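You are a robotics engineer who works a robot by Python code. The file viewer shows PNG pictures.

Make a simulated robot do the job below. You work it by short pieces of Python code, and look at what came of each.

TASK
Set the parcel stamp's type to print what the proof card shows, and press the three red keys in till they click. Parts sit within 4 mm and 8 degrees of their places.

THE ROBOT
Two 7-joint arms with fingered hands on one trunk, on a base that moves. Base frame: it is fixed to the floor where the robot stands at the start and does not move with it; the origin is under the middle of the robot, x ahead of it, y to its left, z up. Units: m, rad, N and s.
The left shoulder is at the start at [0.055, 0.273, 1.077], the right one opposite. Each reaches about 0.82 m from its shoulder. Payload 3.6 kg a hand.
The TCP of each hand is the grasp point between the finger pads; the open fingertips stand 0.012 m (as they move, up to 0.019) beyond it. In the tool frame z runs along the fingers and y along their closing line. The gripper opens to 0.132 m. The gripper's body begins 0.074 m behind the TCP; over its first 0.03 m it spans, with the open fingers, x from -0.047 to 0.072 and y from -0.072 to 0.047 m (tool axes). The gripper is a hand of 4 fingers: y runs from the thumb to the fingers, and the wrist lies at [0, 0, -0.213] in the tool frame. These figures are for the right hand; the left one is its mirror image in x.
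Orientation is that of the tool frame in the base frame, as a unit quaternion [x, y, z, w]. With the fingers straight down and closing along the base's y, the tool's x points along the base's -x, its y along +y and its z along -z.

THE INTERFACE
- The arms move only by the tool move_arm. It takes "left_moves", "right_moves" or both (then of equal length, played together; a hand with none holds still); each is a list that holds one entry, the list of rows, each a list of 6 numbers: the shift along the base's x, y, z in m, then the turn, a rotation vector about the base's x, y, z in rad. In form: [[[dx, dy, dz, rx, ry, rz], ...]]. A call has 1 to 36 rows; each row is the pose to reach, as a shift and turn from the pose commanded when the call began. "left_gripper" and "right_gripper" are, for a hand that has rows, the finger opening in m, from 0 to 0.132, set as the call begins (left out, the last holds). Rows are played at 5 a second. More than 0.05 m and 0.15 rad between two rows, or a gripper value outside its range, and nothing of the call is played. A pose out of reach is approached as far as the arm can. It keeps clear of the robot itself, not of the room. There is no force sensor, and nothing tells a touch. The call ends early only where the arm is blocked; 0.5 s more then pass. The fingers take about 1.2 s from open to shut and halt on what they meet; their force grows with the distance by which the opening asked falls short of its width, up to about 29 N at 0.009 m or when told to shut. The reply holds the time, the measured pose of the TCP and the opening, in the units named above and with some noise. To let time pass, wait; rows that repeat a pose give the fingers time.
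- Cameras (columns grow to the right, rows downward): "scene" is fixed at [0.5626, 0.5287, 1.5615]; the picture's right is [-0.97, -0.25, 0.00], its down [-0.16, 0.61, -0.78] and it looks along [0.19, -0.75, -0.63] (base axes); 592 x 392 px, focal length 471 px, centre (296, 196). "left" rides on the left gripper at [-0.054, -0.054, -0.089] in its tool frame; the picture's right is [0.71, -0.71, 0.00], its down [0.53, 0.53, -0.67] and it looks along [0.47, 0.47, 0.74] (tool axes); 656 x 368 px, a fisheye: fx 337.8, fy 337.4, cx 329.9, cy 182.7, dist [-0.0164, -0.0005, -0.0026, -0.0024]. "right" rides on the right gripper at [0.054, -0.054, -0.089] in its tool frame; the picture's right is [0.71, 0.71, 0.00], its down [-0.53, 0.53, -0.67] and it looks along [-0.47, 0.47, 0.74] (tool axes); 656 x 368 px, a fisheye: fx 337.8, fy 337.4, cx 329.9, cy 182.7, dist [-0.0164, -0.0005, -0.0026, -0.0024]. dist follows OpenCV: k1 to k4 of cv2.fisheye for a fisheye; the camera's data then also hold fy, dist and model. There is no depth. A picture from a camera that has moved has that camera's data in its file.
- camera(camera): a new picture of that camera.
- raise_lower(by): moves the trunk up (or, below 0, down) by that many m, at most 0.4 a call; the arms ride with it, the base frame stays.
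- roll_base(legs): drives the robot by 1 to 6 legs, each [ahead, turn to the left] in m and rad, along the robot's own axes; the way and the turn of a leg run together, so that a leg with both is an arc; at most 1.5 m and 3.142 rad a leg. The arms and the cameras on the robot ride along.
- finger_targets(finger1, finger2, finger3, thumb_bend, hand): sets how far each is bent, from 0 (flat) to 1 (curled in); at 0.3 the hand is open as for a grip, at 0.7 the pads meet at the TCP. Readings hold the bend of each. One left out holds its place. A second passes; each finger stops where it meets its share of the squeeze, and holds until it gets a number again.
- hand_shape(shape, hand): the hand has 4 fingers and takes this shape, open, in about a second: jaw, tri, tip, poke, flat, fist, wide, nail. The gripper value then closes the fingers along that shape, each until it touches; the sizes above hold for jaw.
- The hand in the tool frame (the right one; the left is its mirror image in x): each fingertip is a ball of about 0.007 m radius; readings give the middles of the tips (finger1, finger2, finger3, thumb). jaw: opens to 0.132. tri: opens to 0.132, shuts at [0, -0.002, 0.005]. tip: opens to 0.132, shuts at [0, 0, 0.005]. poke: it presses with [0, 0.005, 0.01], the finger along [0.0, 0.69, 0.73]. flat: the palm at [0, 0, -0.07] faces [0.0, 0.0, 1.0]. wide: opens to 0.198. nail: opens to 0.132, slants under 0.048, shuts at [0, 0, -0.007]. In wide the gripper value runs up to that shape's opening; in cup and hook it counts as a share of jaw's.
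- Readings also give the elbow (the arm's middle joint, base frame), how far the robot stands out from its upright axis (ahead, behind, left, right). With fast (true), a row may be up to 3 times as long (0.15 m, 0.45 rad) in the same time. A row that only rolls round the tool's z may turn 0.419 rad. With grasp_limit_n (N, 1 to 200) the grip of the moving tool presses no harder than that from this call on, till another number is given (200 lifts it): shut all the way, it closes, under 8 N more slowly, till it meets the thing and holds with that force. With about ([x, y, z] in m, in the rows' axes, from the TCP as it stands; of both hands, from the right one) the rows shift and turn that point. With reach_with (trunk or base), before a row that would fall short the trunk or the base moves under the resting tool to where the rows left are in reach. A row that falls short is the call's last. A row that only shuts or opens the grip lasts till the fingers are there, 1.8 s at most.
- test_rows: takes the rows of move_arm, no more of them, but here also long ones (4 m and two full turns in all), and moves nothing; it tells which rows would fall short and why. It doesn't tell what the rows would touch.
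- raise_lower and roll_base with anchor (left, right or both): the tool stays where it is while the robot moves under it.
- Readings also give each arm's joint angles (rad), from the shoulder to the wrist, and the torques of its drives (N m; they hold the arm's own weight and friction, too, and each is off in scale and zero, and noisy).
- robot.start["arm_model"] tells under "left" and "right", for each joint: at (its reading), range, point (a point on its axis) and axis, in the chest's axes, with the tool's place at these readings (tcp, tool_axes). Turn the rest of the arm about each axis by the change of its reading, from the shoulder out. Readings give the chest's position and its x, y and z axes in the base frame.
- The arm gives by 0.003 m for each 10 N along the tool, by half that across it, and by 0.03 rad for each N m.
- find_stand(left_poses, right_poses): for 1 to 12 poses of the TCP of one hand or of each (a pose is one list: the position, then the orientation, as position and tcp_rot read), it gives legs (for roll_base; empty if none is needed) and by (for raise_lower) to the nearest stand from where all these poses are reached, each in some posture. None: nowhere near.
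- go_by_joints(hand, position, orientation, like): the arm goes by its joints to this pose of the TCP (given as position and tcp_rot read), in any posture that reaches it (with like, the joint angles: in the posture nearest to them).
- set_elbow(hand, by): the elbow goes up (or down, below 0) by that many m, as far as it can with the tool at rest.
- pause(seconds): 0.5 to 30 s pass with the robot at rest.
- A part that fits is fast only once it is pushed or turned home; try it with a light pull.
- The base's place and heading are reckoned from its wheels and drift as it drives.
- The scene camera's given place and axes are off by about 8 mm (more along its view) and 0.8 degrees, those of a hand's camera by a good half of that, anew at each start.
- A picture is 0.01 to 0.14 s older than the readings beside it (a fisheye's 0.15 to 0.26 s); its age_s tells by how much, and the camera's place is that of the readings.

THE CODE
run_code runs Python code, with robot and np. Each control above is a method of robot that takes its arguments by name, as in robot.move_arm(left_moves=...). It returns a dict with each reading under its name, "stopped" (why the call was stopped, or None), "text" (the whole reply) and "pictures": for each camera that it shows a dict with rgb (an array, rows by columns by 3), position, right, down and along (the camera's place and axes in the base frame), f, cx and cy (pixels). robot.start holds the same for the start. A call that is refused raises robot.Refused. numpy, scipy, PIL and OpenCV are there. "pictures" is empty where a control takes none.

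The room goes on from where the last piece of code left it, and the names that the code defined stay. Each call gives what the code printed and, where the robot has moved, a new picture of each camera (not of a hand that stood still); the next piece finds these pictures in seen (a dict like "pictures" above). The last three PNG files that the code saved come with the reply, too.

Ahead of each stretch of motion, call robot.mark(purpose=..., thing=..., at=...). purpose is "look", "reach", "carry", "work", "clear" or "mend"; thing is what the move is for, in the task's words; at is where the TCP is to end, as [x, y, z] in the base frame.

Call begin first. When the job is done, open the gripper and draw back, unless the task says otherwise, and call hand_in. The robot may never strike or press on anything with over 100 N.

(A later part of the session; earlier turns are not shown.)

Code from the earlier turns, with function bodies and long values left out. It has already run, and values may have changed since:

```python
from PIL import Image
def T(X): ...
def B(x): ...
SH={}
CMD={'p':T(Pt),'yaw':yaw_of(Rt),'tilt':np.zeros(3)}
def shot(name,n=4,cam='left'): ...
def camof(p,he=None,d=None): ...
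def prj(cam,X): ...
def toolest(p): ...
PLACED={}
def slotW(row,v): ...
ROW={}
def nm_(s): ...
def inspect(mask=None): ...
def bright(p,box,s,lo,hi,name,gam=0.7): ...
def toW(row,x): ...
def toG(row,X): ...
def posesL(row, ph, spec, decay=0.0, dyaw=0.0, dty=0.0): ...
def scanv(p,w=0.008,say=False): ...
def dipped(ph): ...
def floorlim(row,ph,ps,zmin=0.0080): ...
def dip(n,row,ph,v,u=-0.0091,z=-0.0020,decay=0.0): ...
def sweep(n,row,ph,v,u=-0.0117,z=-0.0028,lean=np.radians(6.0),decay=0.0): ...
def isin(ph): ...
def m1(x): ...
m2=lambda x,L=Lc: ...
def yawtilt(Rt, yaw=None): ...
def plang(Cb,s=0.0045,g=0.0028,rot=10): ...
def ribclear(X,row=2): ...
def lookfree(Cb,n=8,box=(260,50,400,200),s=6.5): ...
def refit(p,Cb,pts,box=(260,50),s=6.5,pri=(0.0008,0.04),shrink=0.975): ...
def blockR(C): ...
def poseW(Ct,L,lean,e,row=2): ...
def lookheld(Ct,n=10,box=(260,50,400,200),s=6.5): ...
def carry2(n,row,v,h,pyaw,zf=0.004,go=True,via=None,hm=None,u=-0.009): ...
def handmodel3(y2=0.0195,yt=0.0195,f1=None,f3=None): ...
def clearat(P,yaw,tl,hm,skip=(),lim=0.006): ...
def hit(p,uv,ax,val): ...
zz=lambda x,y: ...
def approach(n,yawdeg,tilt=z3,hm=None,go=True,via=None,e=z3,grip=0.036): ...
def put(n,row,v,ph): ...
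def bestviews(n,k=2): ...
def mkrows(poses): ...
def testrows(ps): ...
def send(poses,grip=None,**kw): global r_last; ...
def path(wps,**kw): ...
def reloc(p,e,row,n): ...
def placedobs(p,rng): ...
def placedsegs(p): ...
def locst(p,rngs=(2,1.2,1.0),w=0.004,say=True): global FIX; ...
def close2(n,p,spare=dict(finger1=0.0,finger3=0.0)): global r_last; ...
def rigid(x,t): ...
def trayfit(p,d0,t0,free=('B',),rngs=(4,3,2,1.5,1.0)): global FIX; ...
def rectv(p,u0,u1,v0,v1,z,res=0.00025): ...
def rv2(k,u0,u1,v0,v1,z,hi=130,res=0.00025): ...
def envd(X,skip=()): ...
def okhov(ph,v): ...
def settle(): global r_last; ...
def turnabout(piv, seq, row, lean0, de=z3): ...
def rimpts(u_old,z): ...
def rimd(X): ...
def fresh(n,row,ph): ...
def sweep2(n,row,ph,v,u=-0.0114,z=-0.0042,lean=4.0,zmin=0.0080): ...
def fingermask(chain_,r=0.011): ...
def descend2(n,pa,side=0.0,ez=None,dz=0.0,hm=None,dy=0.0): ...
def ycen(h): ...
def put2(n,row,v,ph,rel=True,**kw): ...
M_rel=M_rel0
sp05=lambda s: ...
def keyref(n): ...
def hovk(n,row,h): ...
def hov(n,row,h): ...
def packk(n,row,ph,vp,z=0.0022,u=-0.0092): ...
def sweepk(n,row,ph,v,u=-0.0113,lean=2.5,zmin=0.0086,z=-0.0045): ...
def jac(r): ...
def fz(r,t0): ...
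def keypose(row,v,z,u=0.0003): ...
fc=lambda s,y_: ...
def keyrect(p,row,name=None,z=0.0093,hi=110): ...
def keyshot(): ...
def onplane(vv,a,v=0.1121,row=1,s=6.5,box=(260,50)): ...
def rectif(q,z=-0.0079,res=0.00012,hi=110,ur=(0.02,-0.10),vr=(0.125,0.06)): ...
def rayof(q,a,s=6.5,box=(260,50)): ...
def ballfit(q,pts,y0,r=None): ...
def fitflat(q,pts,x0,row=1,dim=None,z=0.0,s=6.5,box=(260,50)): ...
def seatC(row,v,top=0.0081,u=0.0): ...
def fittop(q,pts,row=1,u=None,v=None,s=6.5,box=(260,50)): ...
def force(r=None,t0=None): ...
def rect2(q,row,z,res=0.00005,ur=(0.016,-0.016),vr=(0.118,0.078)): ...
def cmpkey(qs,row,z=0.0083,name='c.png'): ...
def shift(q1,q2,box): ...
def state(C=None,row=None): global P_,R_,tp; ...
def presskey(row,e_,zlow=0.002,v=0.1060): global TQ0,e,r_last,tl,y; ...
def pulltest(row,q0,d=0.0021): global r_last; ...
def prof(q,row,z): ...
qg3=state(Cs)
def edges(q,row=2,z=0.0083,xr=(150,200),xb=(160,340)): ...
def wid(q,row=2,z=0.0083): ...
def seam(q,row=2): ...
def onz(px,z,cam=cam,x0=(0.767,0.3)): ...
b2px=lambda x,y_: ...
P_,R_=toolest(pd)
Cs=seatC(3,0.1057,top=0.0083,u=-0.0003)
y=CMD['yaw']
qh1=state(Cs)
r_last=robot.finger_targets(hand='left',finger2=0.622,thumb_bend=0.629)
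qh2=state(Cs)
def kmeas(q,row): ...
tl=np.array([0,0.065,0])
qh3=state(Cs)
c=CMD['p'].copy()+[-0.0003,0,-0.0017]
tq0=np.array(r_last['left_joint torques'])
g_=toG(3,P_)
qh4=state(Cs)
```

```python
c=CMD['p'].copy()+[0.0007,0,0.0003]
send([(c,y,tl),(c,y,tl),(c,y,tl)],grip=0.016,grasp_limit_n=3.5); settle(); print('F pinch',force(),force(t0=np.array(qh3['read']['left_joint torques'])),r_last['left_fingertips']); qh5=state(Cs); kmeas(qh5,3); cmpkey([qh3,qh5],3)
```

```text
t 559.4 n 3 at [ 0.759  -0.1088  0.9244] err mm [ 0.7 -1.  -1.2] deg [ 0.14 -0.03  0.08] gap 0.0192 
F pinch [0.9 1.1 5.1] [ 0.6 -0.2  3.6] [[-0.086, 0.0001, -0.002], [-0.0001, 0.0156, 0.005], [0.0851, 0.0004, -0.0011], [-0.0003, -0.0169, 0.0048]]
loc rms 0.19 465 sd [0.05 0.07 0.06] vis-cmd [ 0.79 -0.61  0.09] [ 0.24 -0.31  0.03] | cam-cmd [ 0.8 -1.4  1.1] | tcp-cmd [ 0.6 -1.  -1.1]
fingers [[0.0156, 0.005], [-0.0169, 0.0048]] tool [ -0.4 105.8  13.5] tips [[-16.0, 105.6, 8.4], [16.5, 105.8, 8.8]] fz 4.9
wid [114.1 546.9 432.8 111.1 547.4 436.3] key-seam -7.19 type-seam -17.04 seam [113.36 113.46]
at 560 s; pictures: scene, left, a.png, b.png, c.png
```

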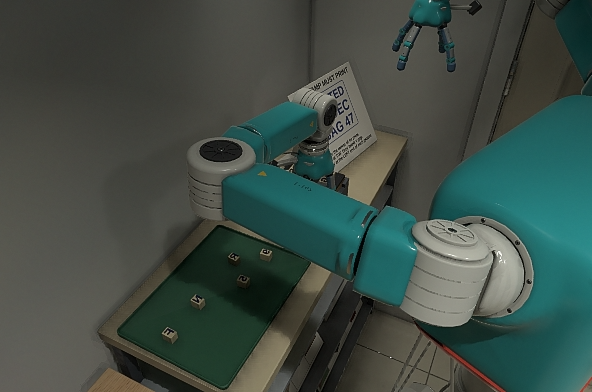

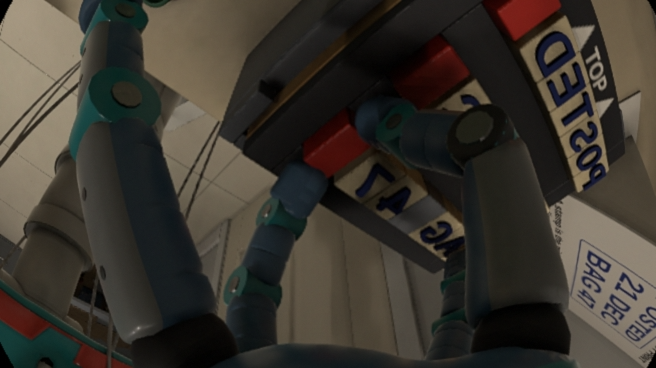

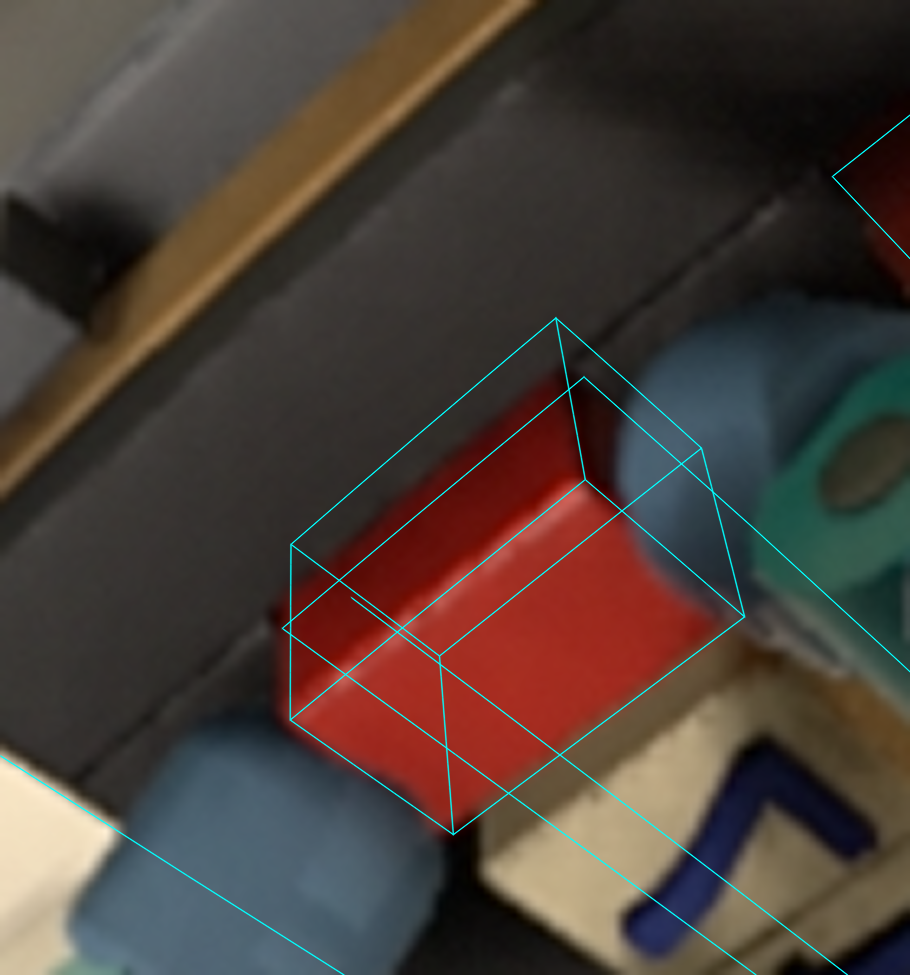

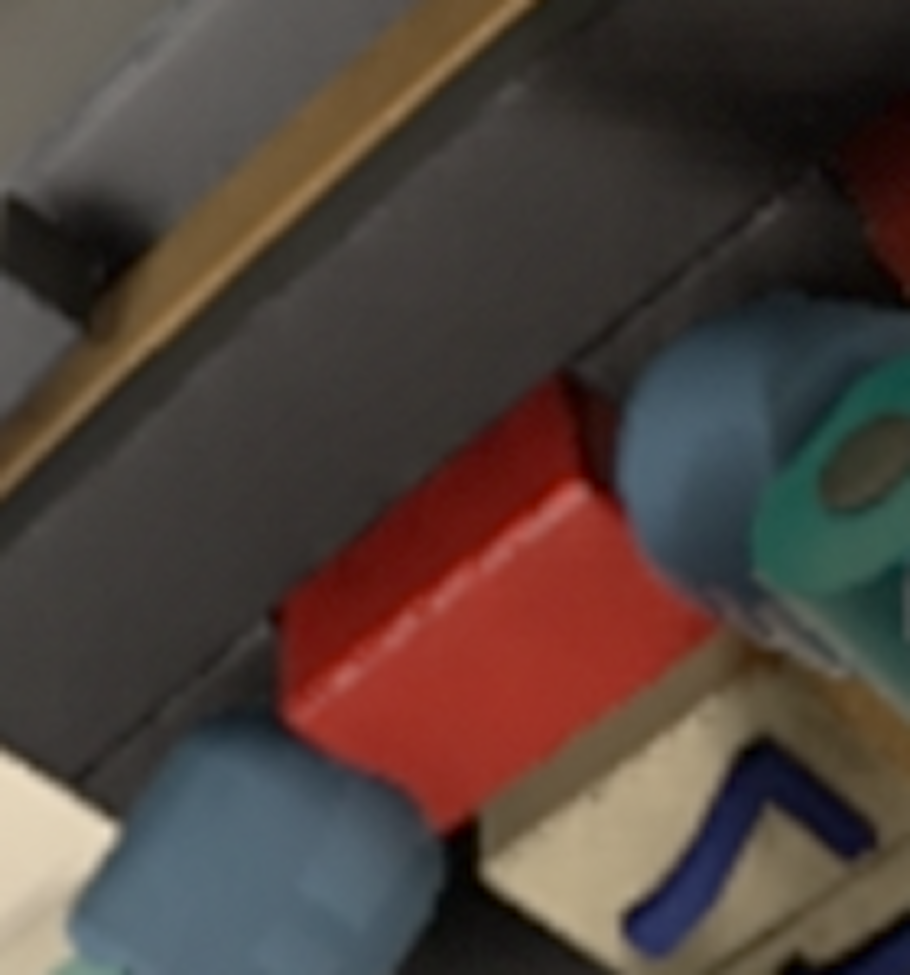

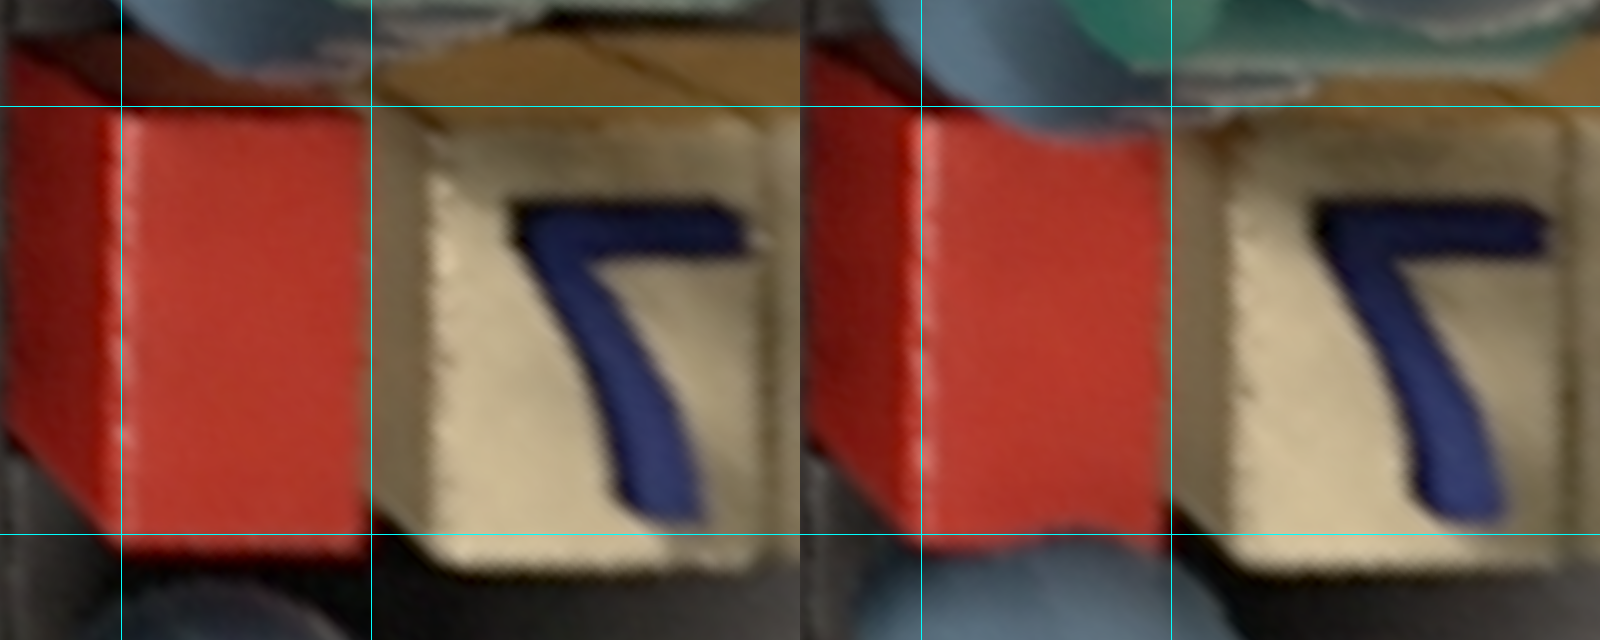

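```python
tq1=np.array(r_last['left_joint torques'])
c=CMD['p'].copy(); send([(c+[0,0,0.001],y,tl),(c+[0,0,0.002],y,tl),(c+[0,0,0.003],y,tl)]); print(force(t0=tq1)); settle(); print(force(t0=tq1),r_last['left_finger_gap'],r_last['left_fingertips']); qh6=state(Cs); kmeas(qh6,3); cmpkey([qh3,qh5,qh6,qh1],3)
```

```text
t 561.0 n 3 at [ 0.7591 -0.108   0.9265] err mm [ 0.8 -0.1 -2.1] deg [0.13 0.13 0.08] gap 0.0179 
[-1.2 -1.  -6.3]
[-1.3 -0.4 -6.3] 0.0177 [[-0.0864, -0.0009, -0.0027], [0.0005, 0.0166, 0.0052], [0.0851, 0.0004, -0.0011], [0.0002, -0.0157, 0.0046]]
loc rms 0.19 473 sd [0.05 0.07 0.06] vis-cmd [ 1.32 -0.45 -1.04] [ 0.27 -0.18  0.18] | cam-cmd [ 1.4 -1.3 -1.3] | tcp-cmd [ 0.8 -0.2 -1.8]
fingers [[0.0166, 0.0052], [-0.0157, 0.0046]] tool [  0.1 106.   15.4] tips [[-16.5, 105.1, 10.2], [15.8, 105.5, 10.8]] fz -1.6
wid [112.8 545.4 432.6 112.2 545.3 433.1] key-seam -7.16 type-seam -16.95 seam [113.36 113.48]
at 561 s; pictures: scene, a.png, b.png, c.png
```

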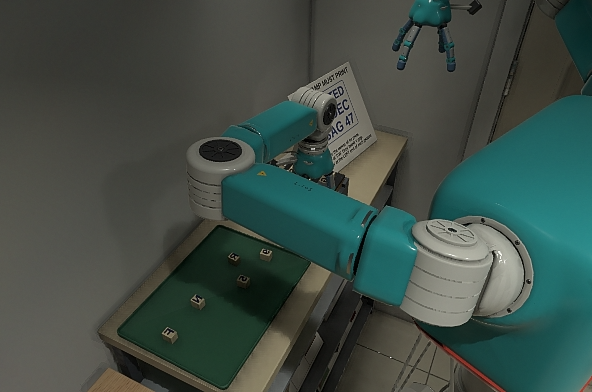

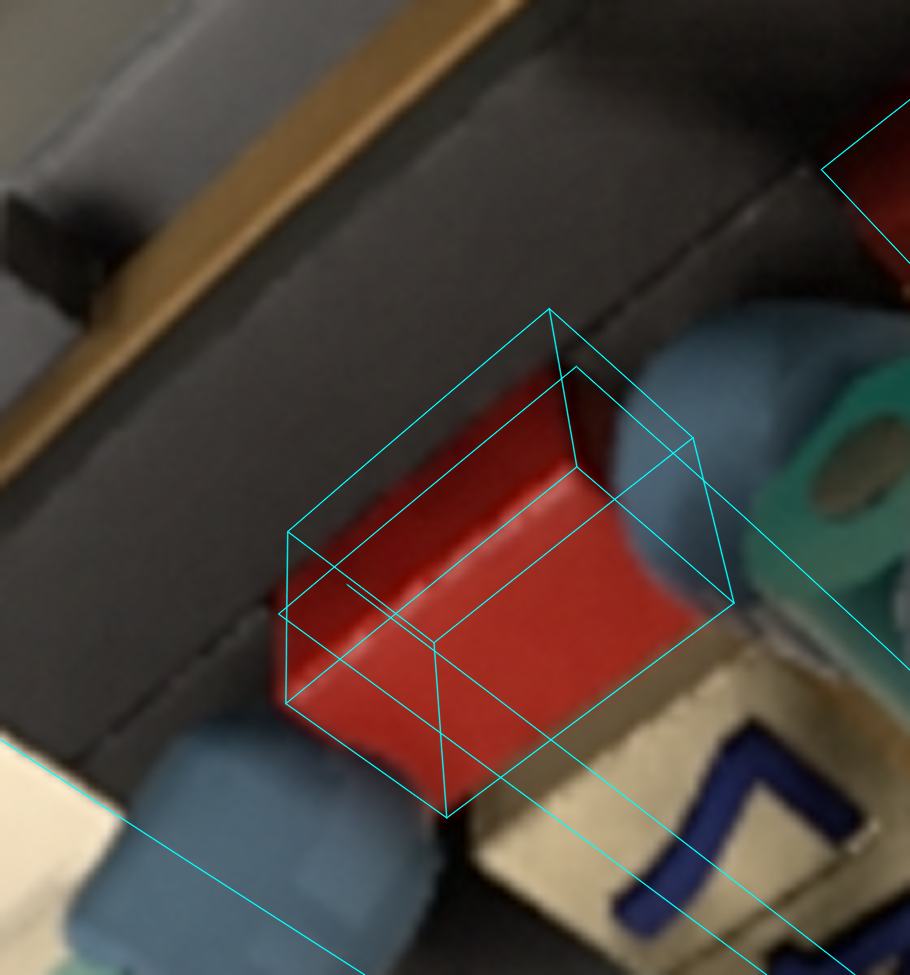

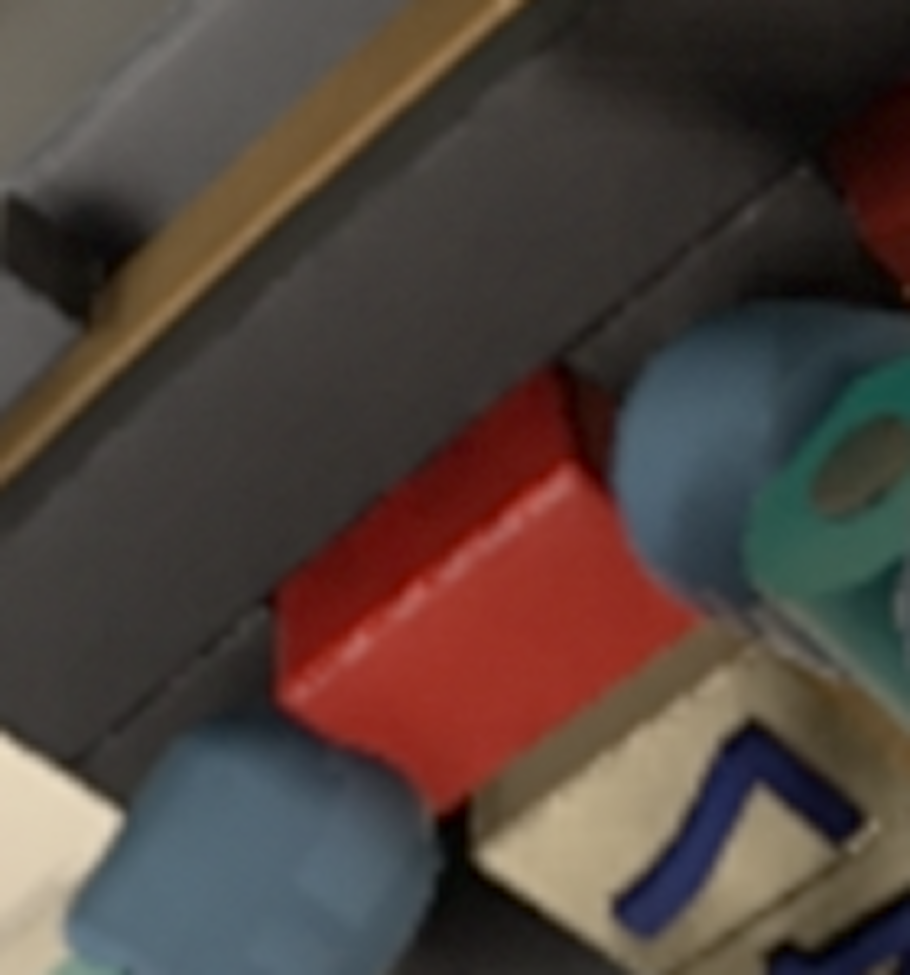

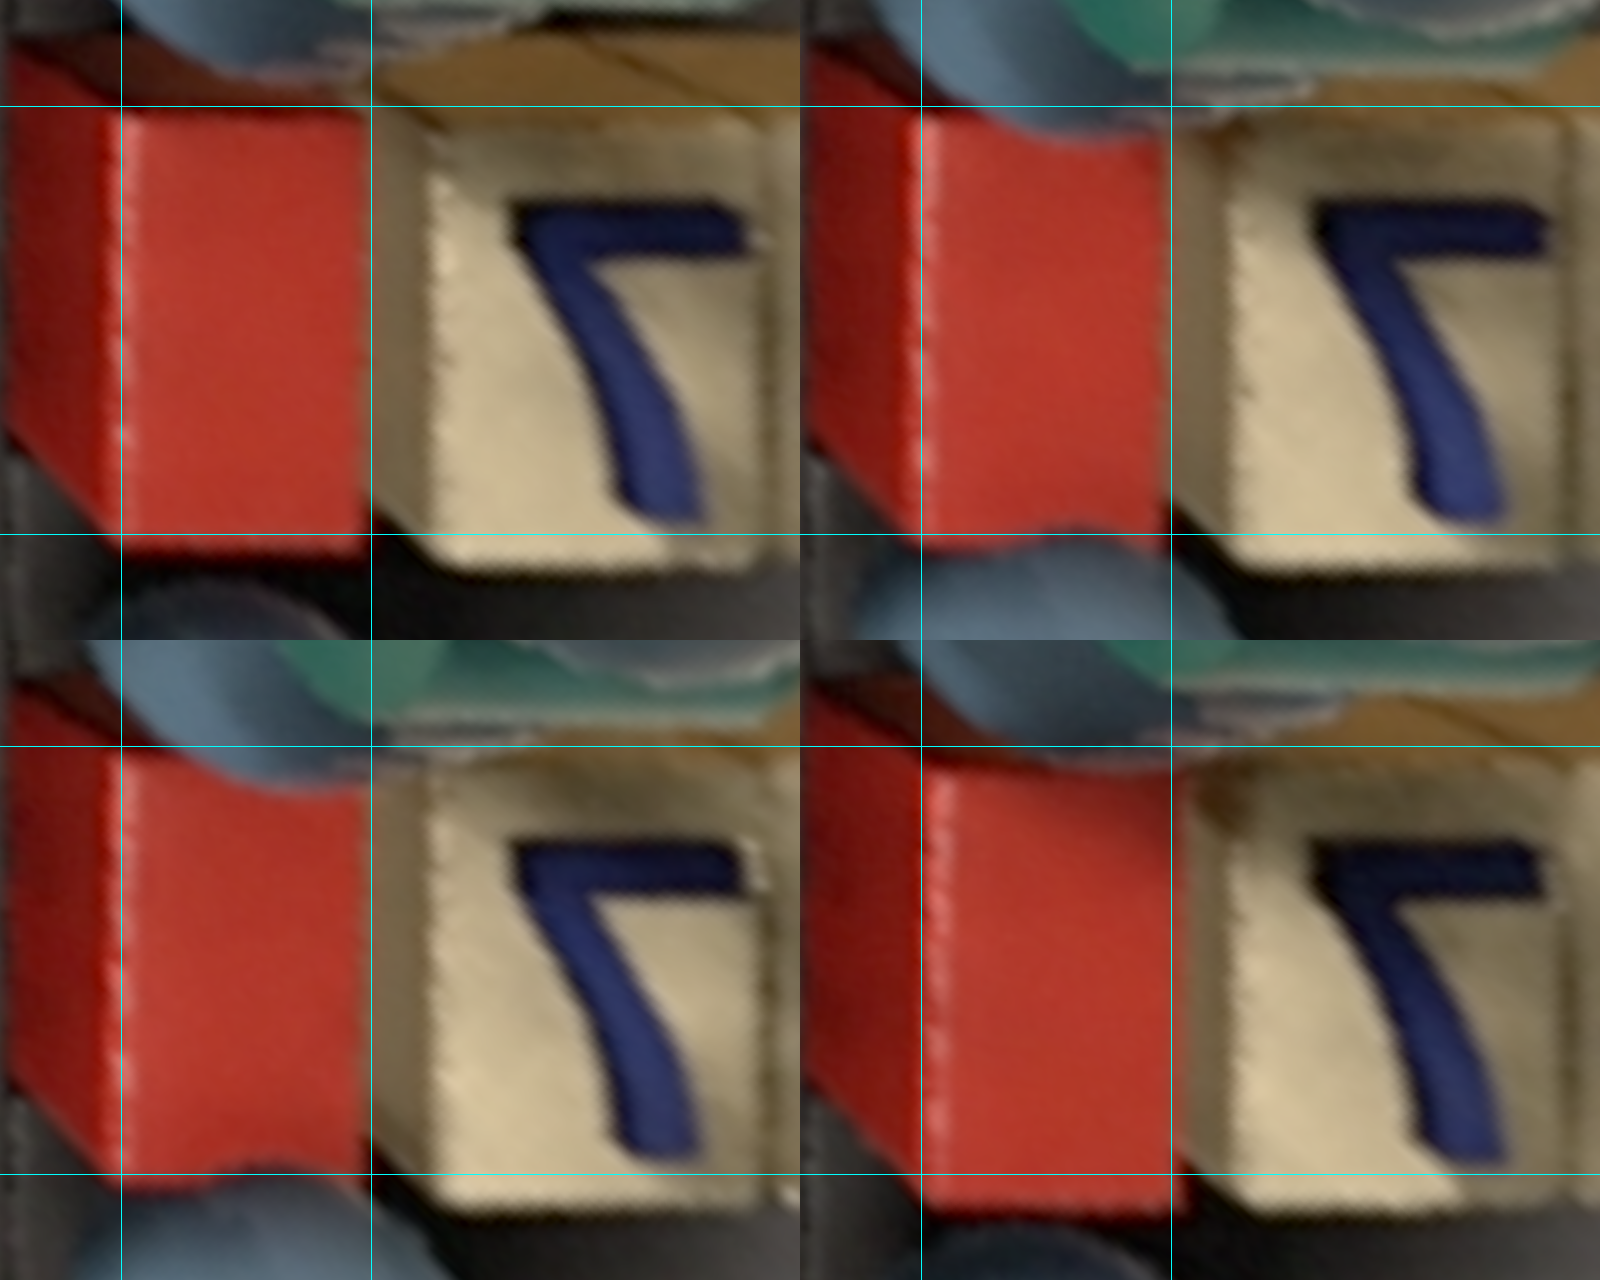

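```python
c=CMD['p'].copy(); endp=c+[0.010,0.0,0.075]
robot.mark(purpose='clear',thing='red key',at=[float(x) for x in B(endp)])
send([(c+[-0.0003,0,-0.0005],y,tl),(c+[-0.0004,0,0.0],y,tl),(c+[-0.0004,0,0.007],y,tl*0.8),(c+[0,0,0.022],y,tl*0.4)],grip=0.025,grasp_limit_n=200)
z3_=np.zeros(3); send([(c+[0.003,0,0.042],y,z3_),(c+[0.007,0,0.062],y,z3_),(c+[0.0095,0,0.073],y,z3_),(endp,y,z3_)],grip=0.132); settle()
pf=inspect(mask=M_rel*0); bright(pf,(200,0,480,220),5,0,160,'b.png')
```

```text
t 563.4 n 4 at [ 0.7597 -0.1098  0.9483] err mm [ 1.4 -2.  -2.3] deg [0.01 0.18 0.08] gap 0.0237 
t 564.7 n 4 at [ 0.7688 -0.1101  1.0018] err mm [ 0.5 -2.2 -1.8] deg [ 0.25 -0.06  0.08] gap 0.1309 
loc rms 0.19 622 sd [0.15 0.1  0.15] vis-cmd [ 1.81 -0.32 -0.27] [-0.05 -0.06  0.13] | cam-cmd [ 1.1 -0.4 -0.1] | tcp-cmd [ 0.8 -0.6 -2.4]
  k2 u,v,z [ -0.39 105.26  -9.77] yaw -0.0 sd [0.16 0.32 1.  ] rms 0.18 39
  C u,v,z [-0.05 89.09 -9.85] yaw -0.5 sd [0.21 0.49 1.25] rms 0.33 32
  Db u,v,z [ 0.31 88.08 -8.6 ] yaw -0.9 sd [0.24 0.49 1.13] rms 0.43 17
  k3 u,v,z [ -0.64 105.67  -8.67] yaw -0.7 sd [0.28 0.25 0.78] rms 0.16 45
  Ea u,v,z [ 0.28 72.84 -7.8 ] yaw -0.1 sd [0.23 0.71 1.36] rms 0.24 22
  Eb u,v,z [ 0.26 72.2  -8.78] yaw 1.7 sd [0.19 0.48 0.96] rms 0.38 32
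  7 u,v,z [-0.79 88.43 -9.09] yaw 0.1 sd [0.27 0.3  0.75] rms 0.24 48
  4 u,v,z [-0.54 72.03 -8.78] yaw 0.7 sd [0.29 0.43 0.8 ] rms 0.34 36
  Da u,v,z [-0.05 56.41 -9.72] yaw -0.2 sd [0.24 0.84 1.39] rms 0.31 19
  T u,v,z [-0.   57.39 -7.61] yaw 0.5 sd [0.26 0.72 1.23] rms 0.25 26
  b1 u,v,z [ 0.03 56.28 -7.45] yaw -0.4 sd [0.3  0.56 0.84] rms 0.36 34
  b2 u,v,z [ 0.61 42.82 -5.26] yaw 0.4 sd [0.2  0.83 1.15] rms 0.22 32
  S u,v,z [ 0.08 41.43 -7.74] yaw 0.3 sd [0.29 0.9  1.35] rms 0.11 18
  G u,v,z [ 0.01 39.81 -7.71] yaw -0.2 sd [0.3  0.6  0.84] rms 0.27 30
  1 u,v,z [ 0.05 24.48 -8.65] yaw 0.3 sd [0.24 1.07 1.41] rms 0.33 22
  O u,v,z [-0.   25.19 -7.92] yaw 0.6 sd [0.6  1.12 1.45] rms 0.41 13
  A u,v,z [-0.17 23.81 -8.06] yaw 0.2 sd [0.31 0.7  0.87] rms 0.35 28
  2 u,v,z [-0.11  7.17 -8.47] yaw 0.2 sd [0.23 1.14 1.31] rms 0.35 23
  P u,v,z [-0.1   7.66 -8.19] yaw 1.2 sd [0.43 1.19 1.38] rms 0.41 13
  B u,v,z [-0.11  8.25 -7.7 ] yaw 0.1 sd [0.32 0.81 0.89] rms 0.3 25
at 565 s; pictures: scene, left, a.png, b.png
```

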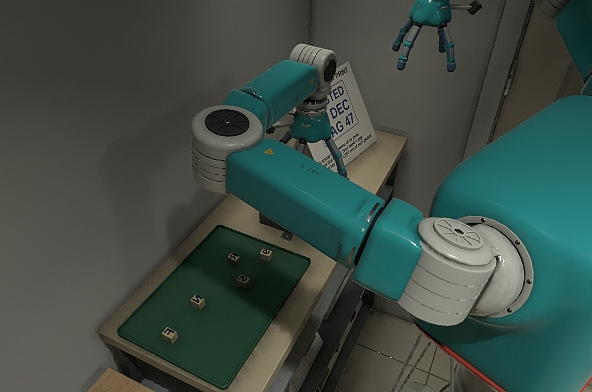

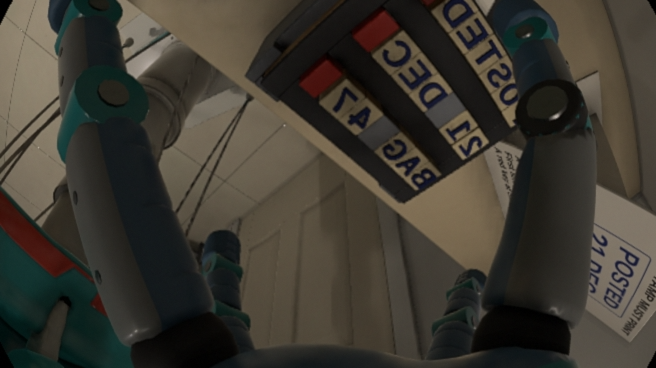

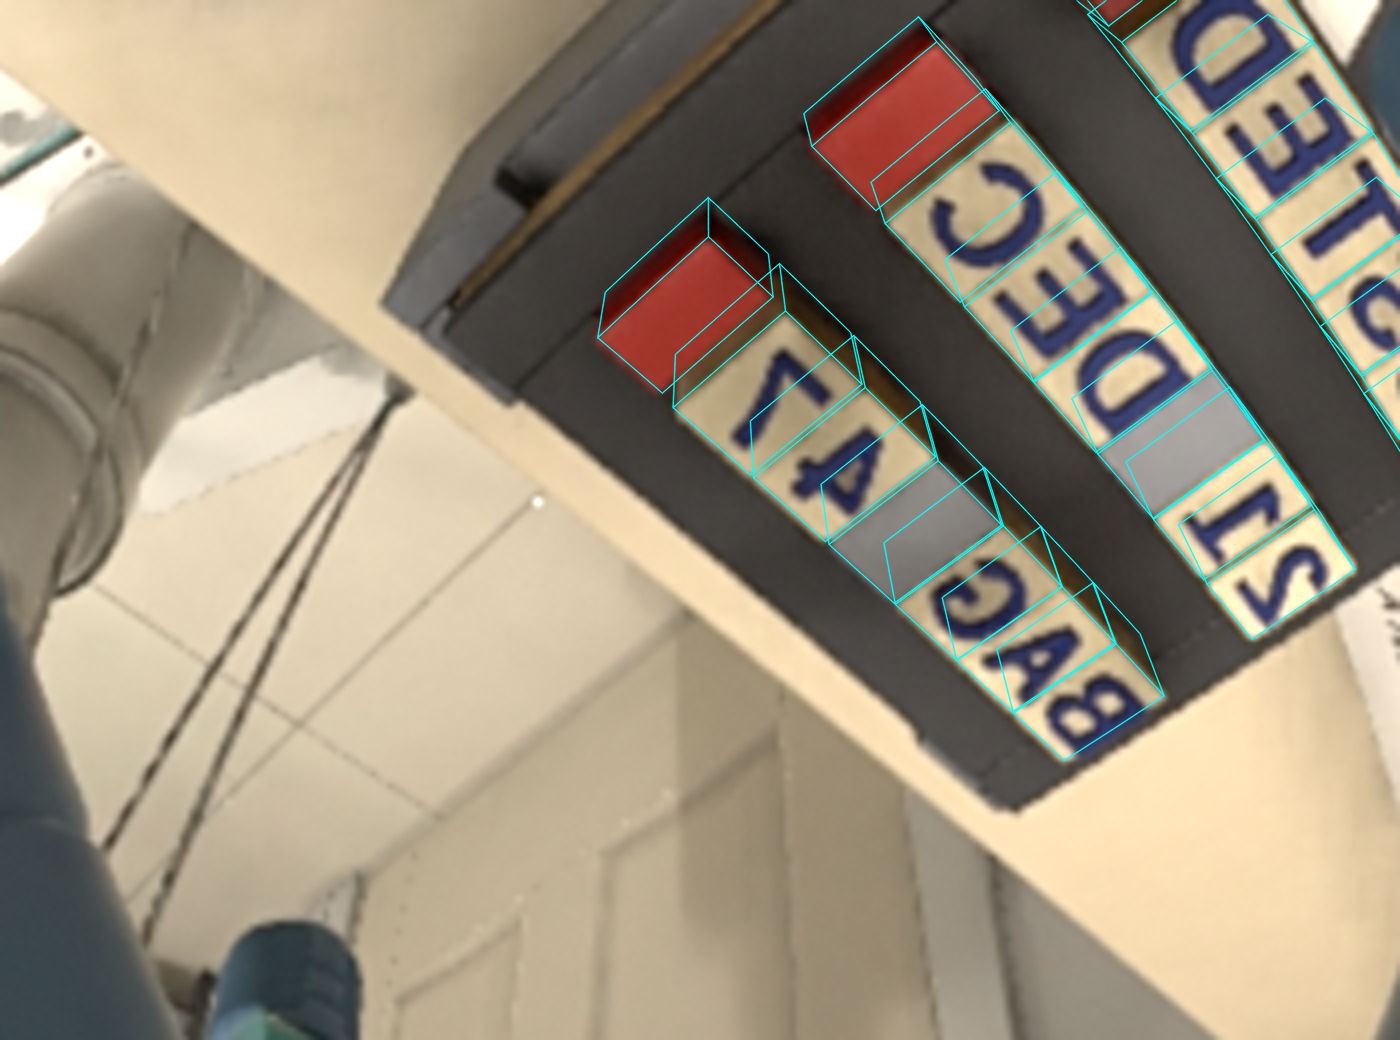

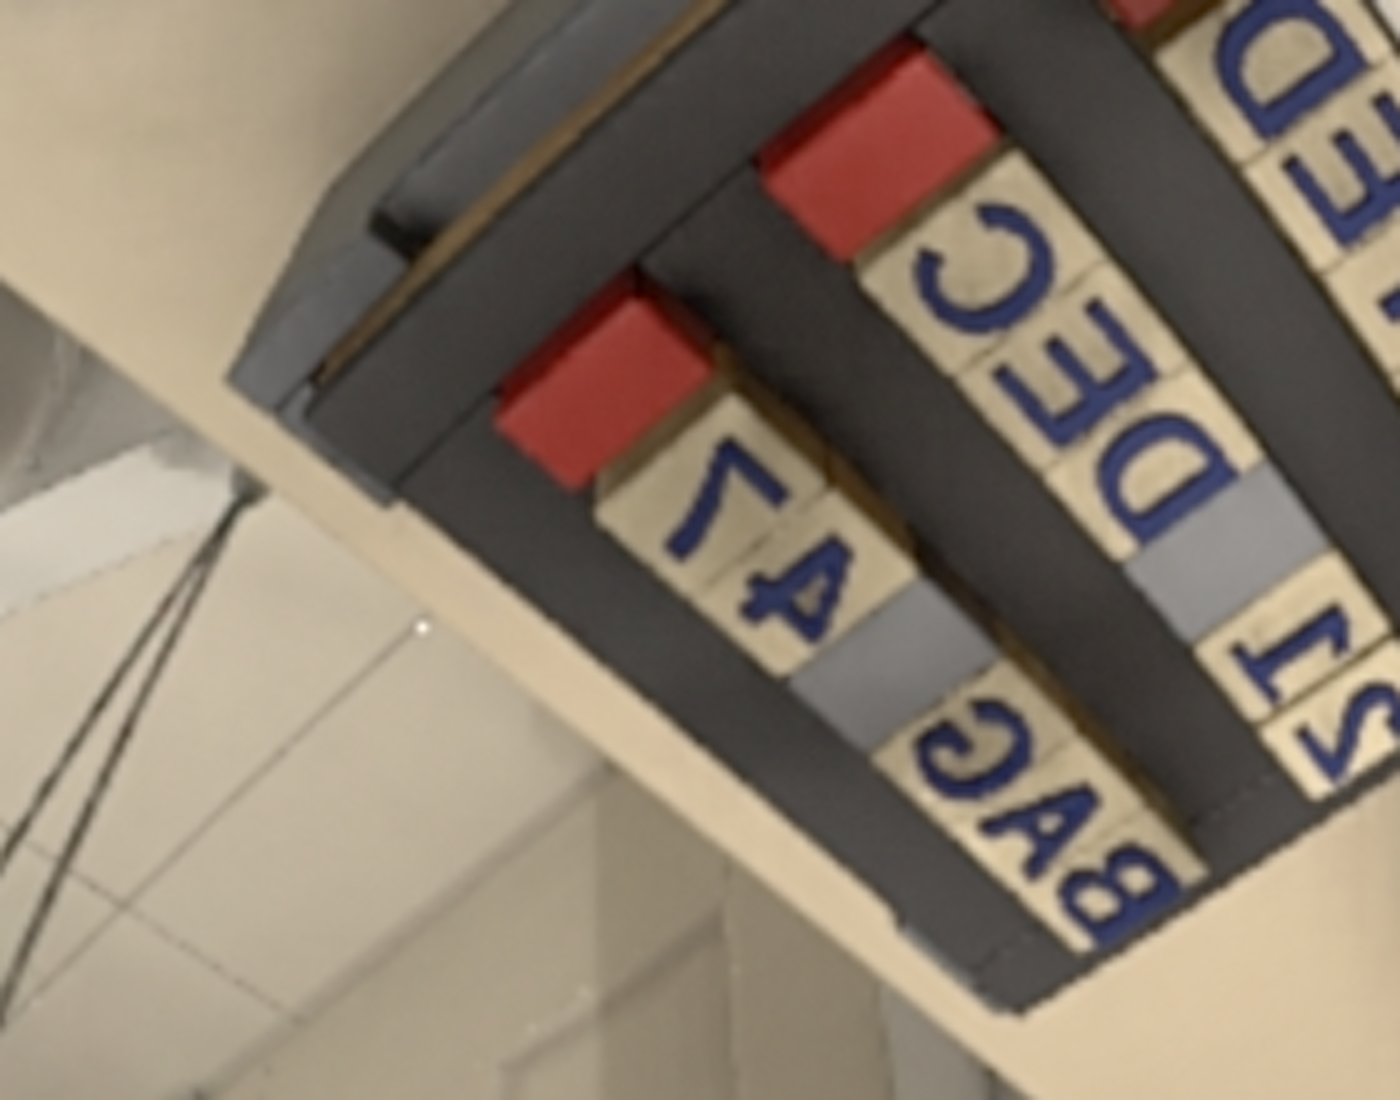

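```python
def kseam(q,row):
    im=rect2(q,row,0.0083).astype(float); R=im[...,0]; G=im[...,1]
    def cross(pr,lo,hi):
        seg=pr[lo:hi]; a,b=seg[:6].mean(),seg[-6:].mean(); s=(seg-(a+b)/2)*(1 if b>a else -1); i=np.where((s[:-1]<0)&(s[1:]>=0))[0][0]; return lo+i+(-s[i])/(s[i+1]-s[i])
    l=cross(R[330:500].mean(0),90,165); r=cross((R-G)[330:500].mean(0),345,405); s=seam(q,row)
    return np.round([118-l*0.05-s[1],118-r*0.05-s[1],s[0],s[1]],2)
for nm in ['Z221','Z222','Z225','Z226','Z229','V232']+[k for k in list(SH)[-18:]]:
    q=SH[nm]
    try: print(nm,np.round(toG(3,toolest(q)[0])*1e3),'k1',kseam(q,1),'k2',kseam(q,2))
    except Exception as ex: print(nm,'-')
cmpkey([qh2,qh3,qh6,SH['Z279']],1)
```

```text
Z221 [ 81. 105.  13.] k1 [ -1.05 -13.77 112.76 112.59] k2 [ -0.24 -13.35 112.65 112.29]
Z222 [ 80. 106.  26.] k1 [ -0.75 -13.62 112.69 112.42] k2 [ -1.42 -13.67 112.47 112.21]
Z225 [ 80. 106.  25.] k1 [ -0.39 -13.16 112.66 112.48] k2 [  0.63 -13.25 112.53 112.22]
Z226 [ 79. 106.  13.] k1 [ -0.5  -13.09 112.67 112.54] k2 [ -2.02 -12.7  112.59 112.23]
Z229 [ 80. 106.  13.] k1 [ -0.43 -13.16 112.54 112.4 ] k2 [  1.09 -12.61 112.43 112.13]
V232 [ 81. 111.  41.] k1 [ -0.5  -13.19 112.46 112.36] k2 [  0.76 -14.1  112.38 112.25]
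A281 -
A282 -
A283 -
G284 -
code366:5: RuntimeWarning: invalid value encountered in scalar divide
  out.append((0.135-(a+(w*np.arange(len(seg))).sum()/w.sum())*5e-5)*1e3)
H285 [ -1. 110.  25.] k1 [ -1.62 -13.66    nan 113.13] k2 [ -0.66 -13.5  113.14 113.11]
H286 [  0. 104.  22.] k1 [ -2.67 -13.54    nan 113.02] k2 [ -0.53 -13.49 113.06 113.15]
H287 -
H288 [ -1. 106.  17.] k1 [ -2.45 -13.55    nan 113.2 ] k2 [ -0.42 -13.48 113.24 113.21]
H289 [ -0. 106.  15.] k1 [ -1.52 -13.69    nan 113.19] k2 [ -1.03 -13.8  113.21 113.45]
Z290 [ -1. 106.  14.] k1 [ -1.6  -13.69    nan 113.16] k2 [ -0.99 -13.84 113.16 113.38]
Z291 [  1. 107.  26.] k1 [ -1.53 -13.55    nan 113.01] k2 [ -0.86 -13.47 113.03 113.19]
Z292 [  1. 105.  25.] k1 [ -1.91 -13.53    nan 112.99] k2 [ -0.9  -13.56 113.01 113.14]
Z293 [  0. 106.  15.] k1 [ -1.4  -13.67    nan 113.13] k2 [ -0.78 -13.96 113.14 113.31]
Z294 [ -0. 106.  15.] k1 [ -1.43 -13.68    nan 113.16] k2 [ -0.78 -14.   113.17 113.36]
Z295 [ -1. 106.  14.] k1 [ -1.48 -13.64    nan 113.14] k2 [ -0.8  -13.85 113.14 113.34]
Z296 [ -0. 106.  13.] k1 [ -1.44 -13.65    nan 113.13] k2 [ -0.92 -13.76 113.14 113.33]
Z297 [  0. 106.  15.] k1 [ -1.44 -13.65    nan 113.11] k2 [ -0.94 -13.71 113.12 113.34]
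V298 -
at 565 s; pictures: c.png
```

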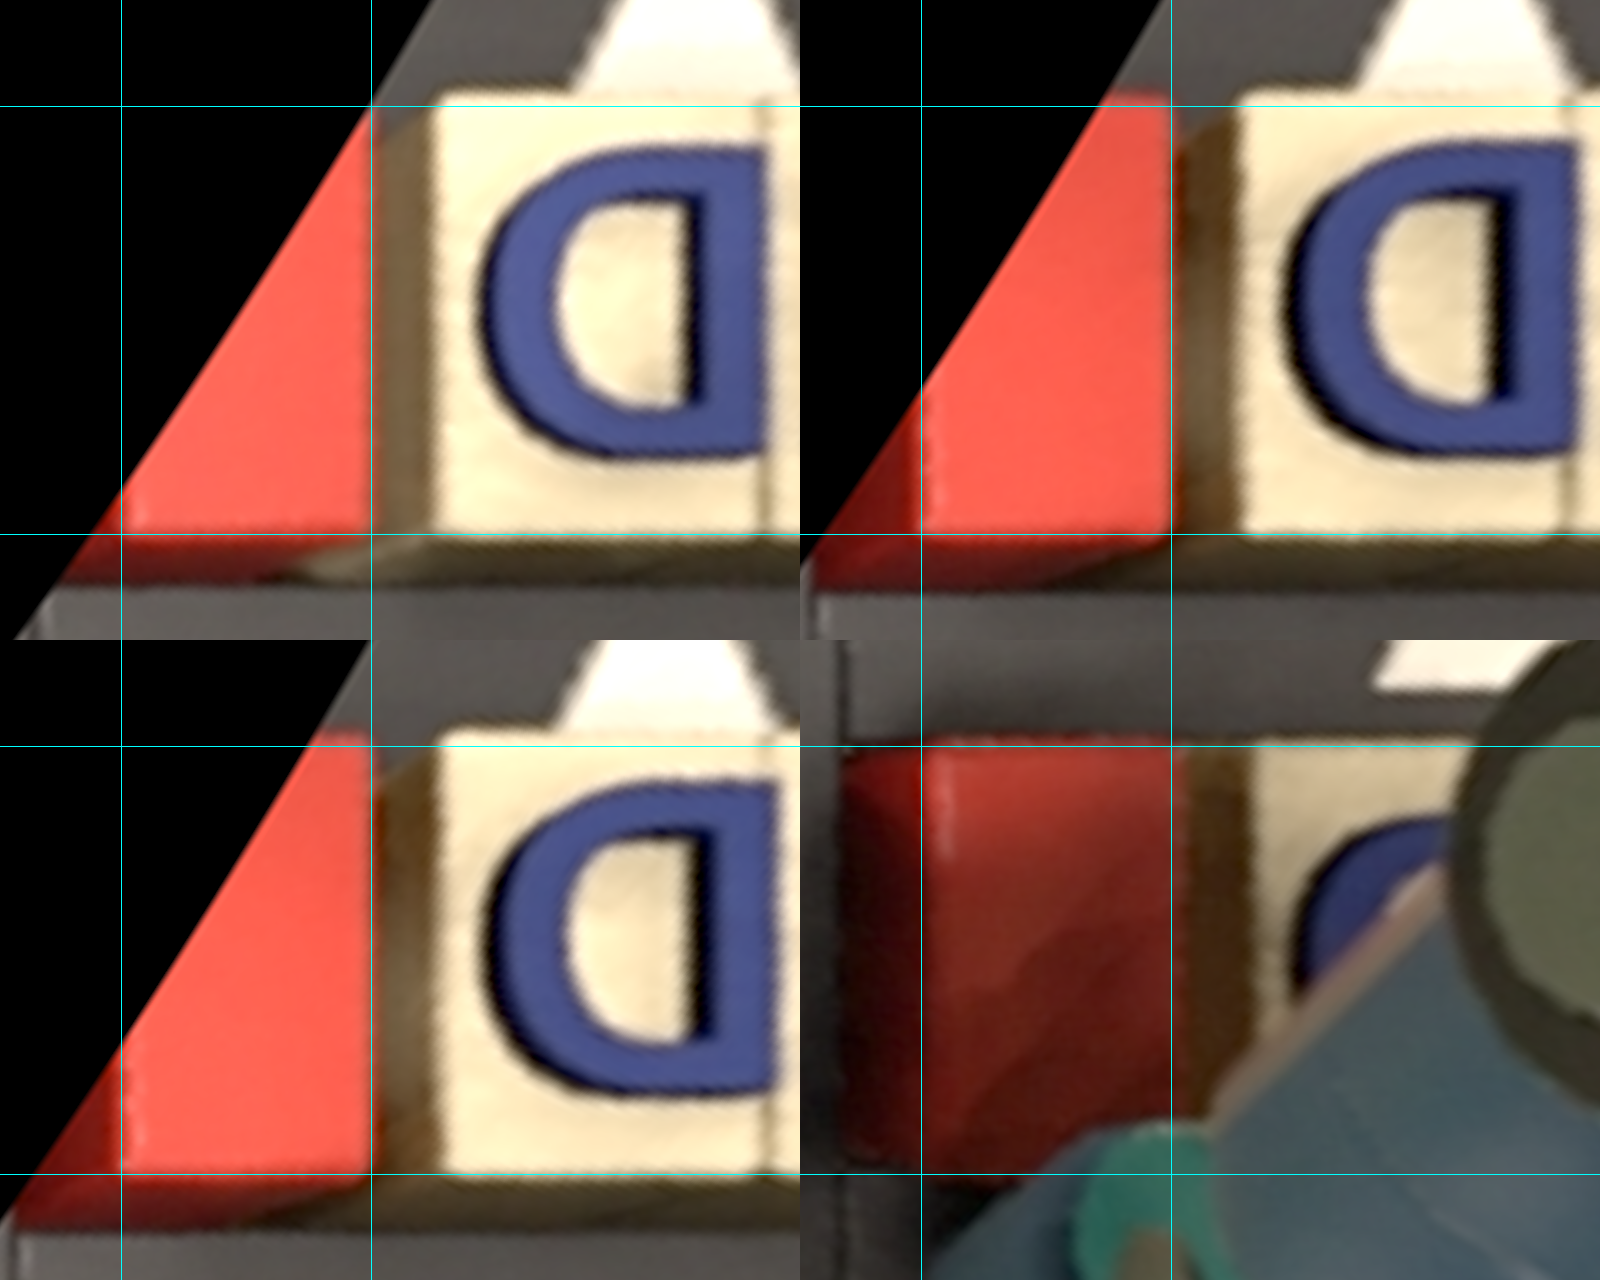

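```python
c=CMD['p'].copy(); tg=np.array([0.805,-0.060,1.030]); cam=camof(pf)
pts=np.array([toW(r_,[0,v_,0.009]) for r_ in (1,3) for v_ in (0.0,0.112)])
print(np.round(prj(cam,pts-(tg-c))))
robot.mark(purpose='clear',thing='parcel stamp',at=[float(x) for x in B(tg)])
send([(c+(tg-c)*a,y,z3_) for a in (0.2,0.55,0.87,1.0)]); settle()
pg=shot(nm_('V'),10); pg['d']=np.zeros(6); pg['mask']=M_rel*0; pg['placed']=list(PLACED); camof(pg); locst(pg)
# print view: seen from above, mirrored as it prints
im=rect2(pg,2,0.0094,res=0.00015,ur=(0.068,-0.068),vr=(0.135,-0.02)); im=(255*np.clip(im/150,0,1)**0.8).astype(np.uint8)
Image.fromarray(np.hstack([im,im[:,::-1]])).save('d.png')
cmpkey([pg],1); a1=np.array(Image.open('c.png'))[:,:800]; cmpkey([pg],2); a2=np.array(Image.open('c.png'))[:,:800]; cmpkey([pg],3); a3=np.array(Image.open('c.png'))[:,:800]
Image.fromarray(np.hstack([a1,a2,a3])).resize((1800,480)).save('c.png')
for r_ in (1,2,3): print(r_,kseam(pg,r_))
```

```text
[[493. 163.]
 [418.  64.]
 [416. 212.]
 [327. 136.]]
t 566.2 n 4 at [ 0.8049 -0.0611  1.0298] err mm [-0.1 -1.1 -0.2] deg [0.16 0.02 0.01] gap 0.1314 
loc rms 0.19 628 sd [0.19 0.14 0.23] vis-cmd [ 0.03 -0.53 -0.11] [-0.02 -0.07  0.13] | cam-cmd [ 0.5 -1.3  0.2] | tcp-cmd [-0.3 -1.3 -0.4]
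1 [ -0.89 -13.54 112.82 112.86]
2 [ -0.87 -13.66 112.9  112.98]
3 [ -0.8  -13.59 113.03 113.03]
at 567 s; pictures: scene, left, c.png
```

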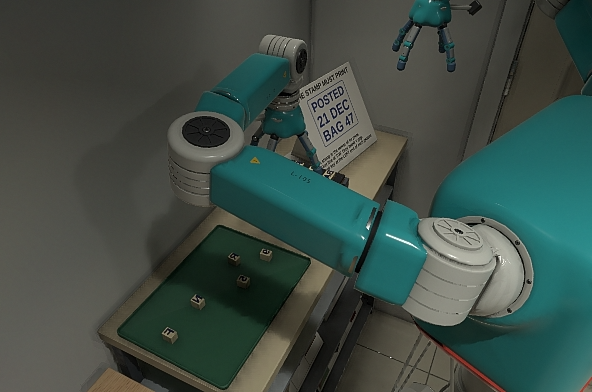

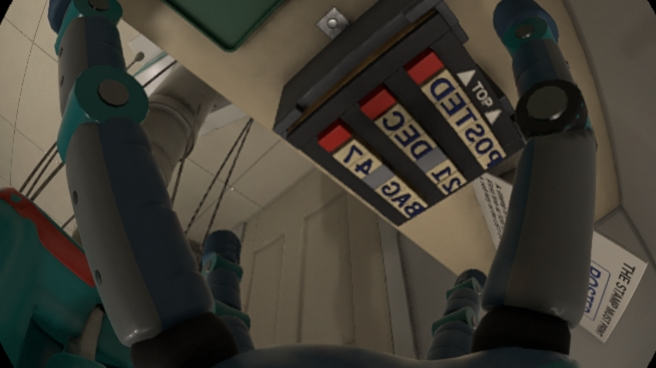

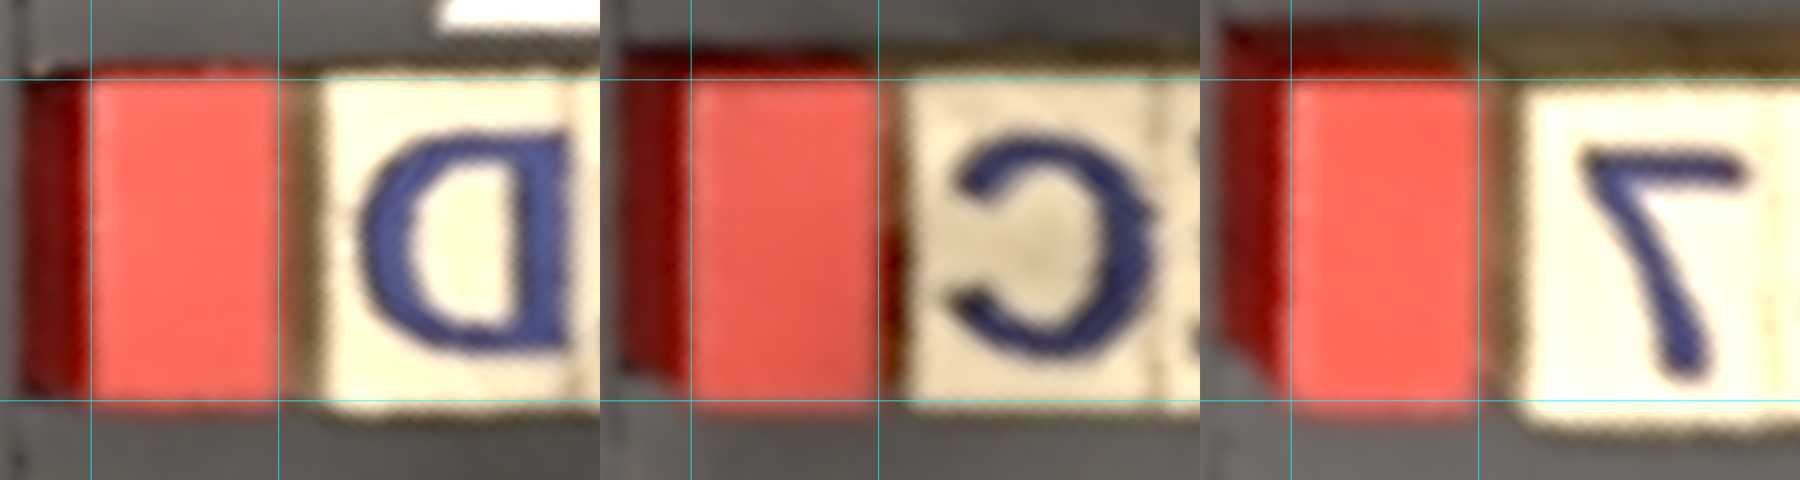

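```python
Image.fromarray(np.hstack([im,im[:,::-1]])).resize((1600,702),Image.LANCZOS).save('d.png')
s_=robot.camera(camera='scene')['pictures']['scene']['rgb']; s0=robot.start['pictures']['scene']['rgb'] if 'scene' in robot.start.get('pictures',{}) else s_
Image.fromarray(np.hstack([s0[40:392,80:420],s_[40:392,80:420]])).resize((1700,880),Image.LANCZOS).save('e.png')
```

```text
at 567 s; pictures: d.png, e.png
```

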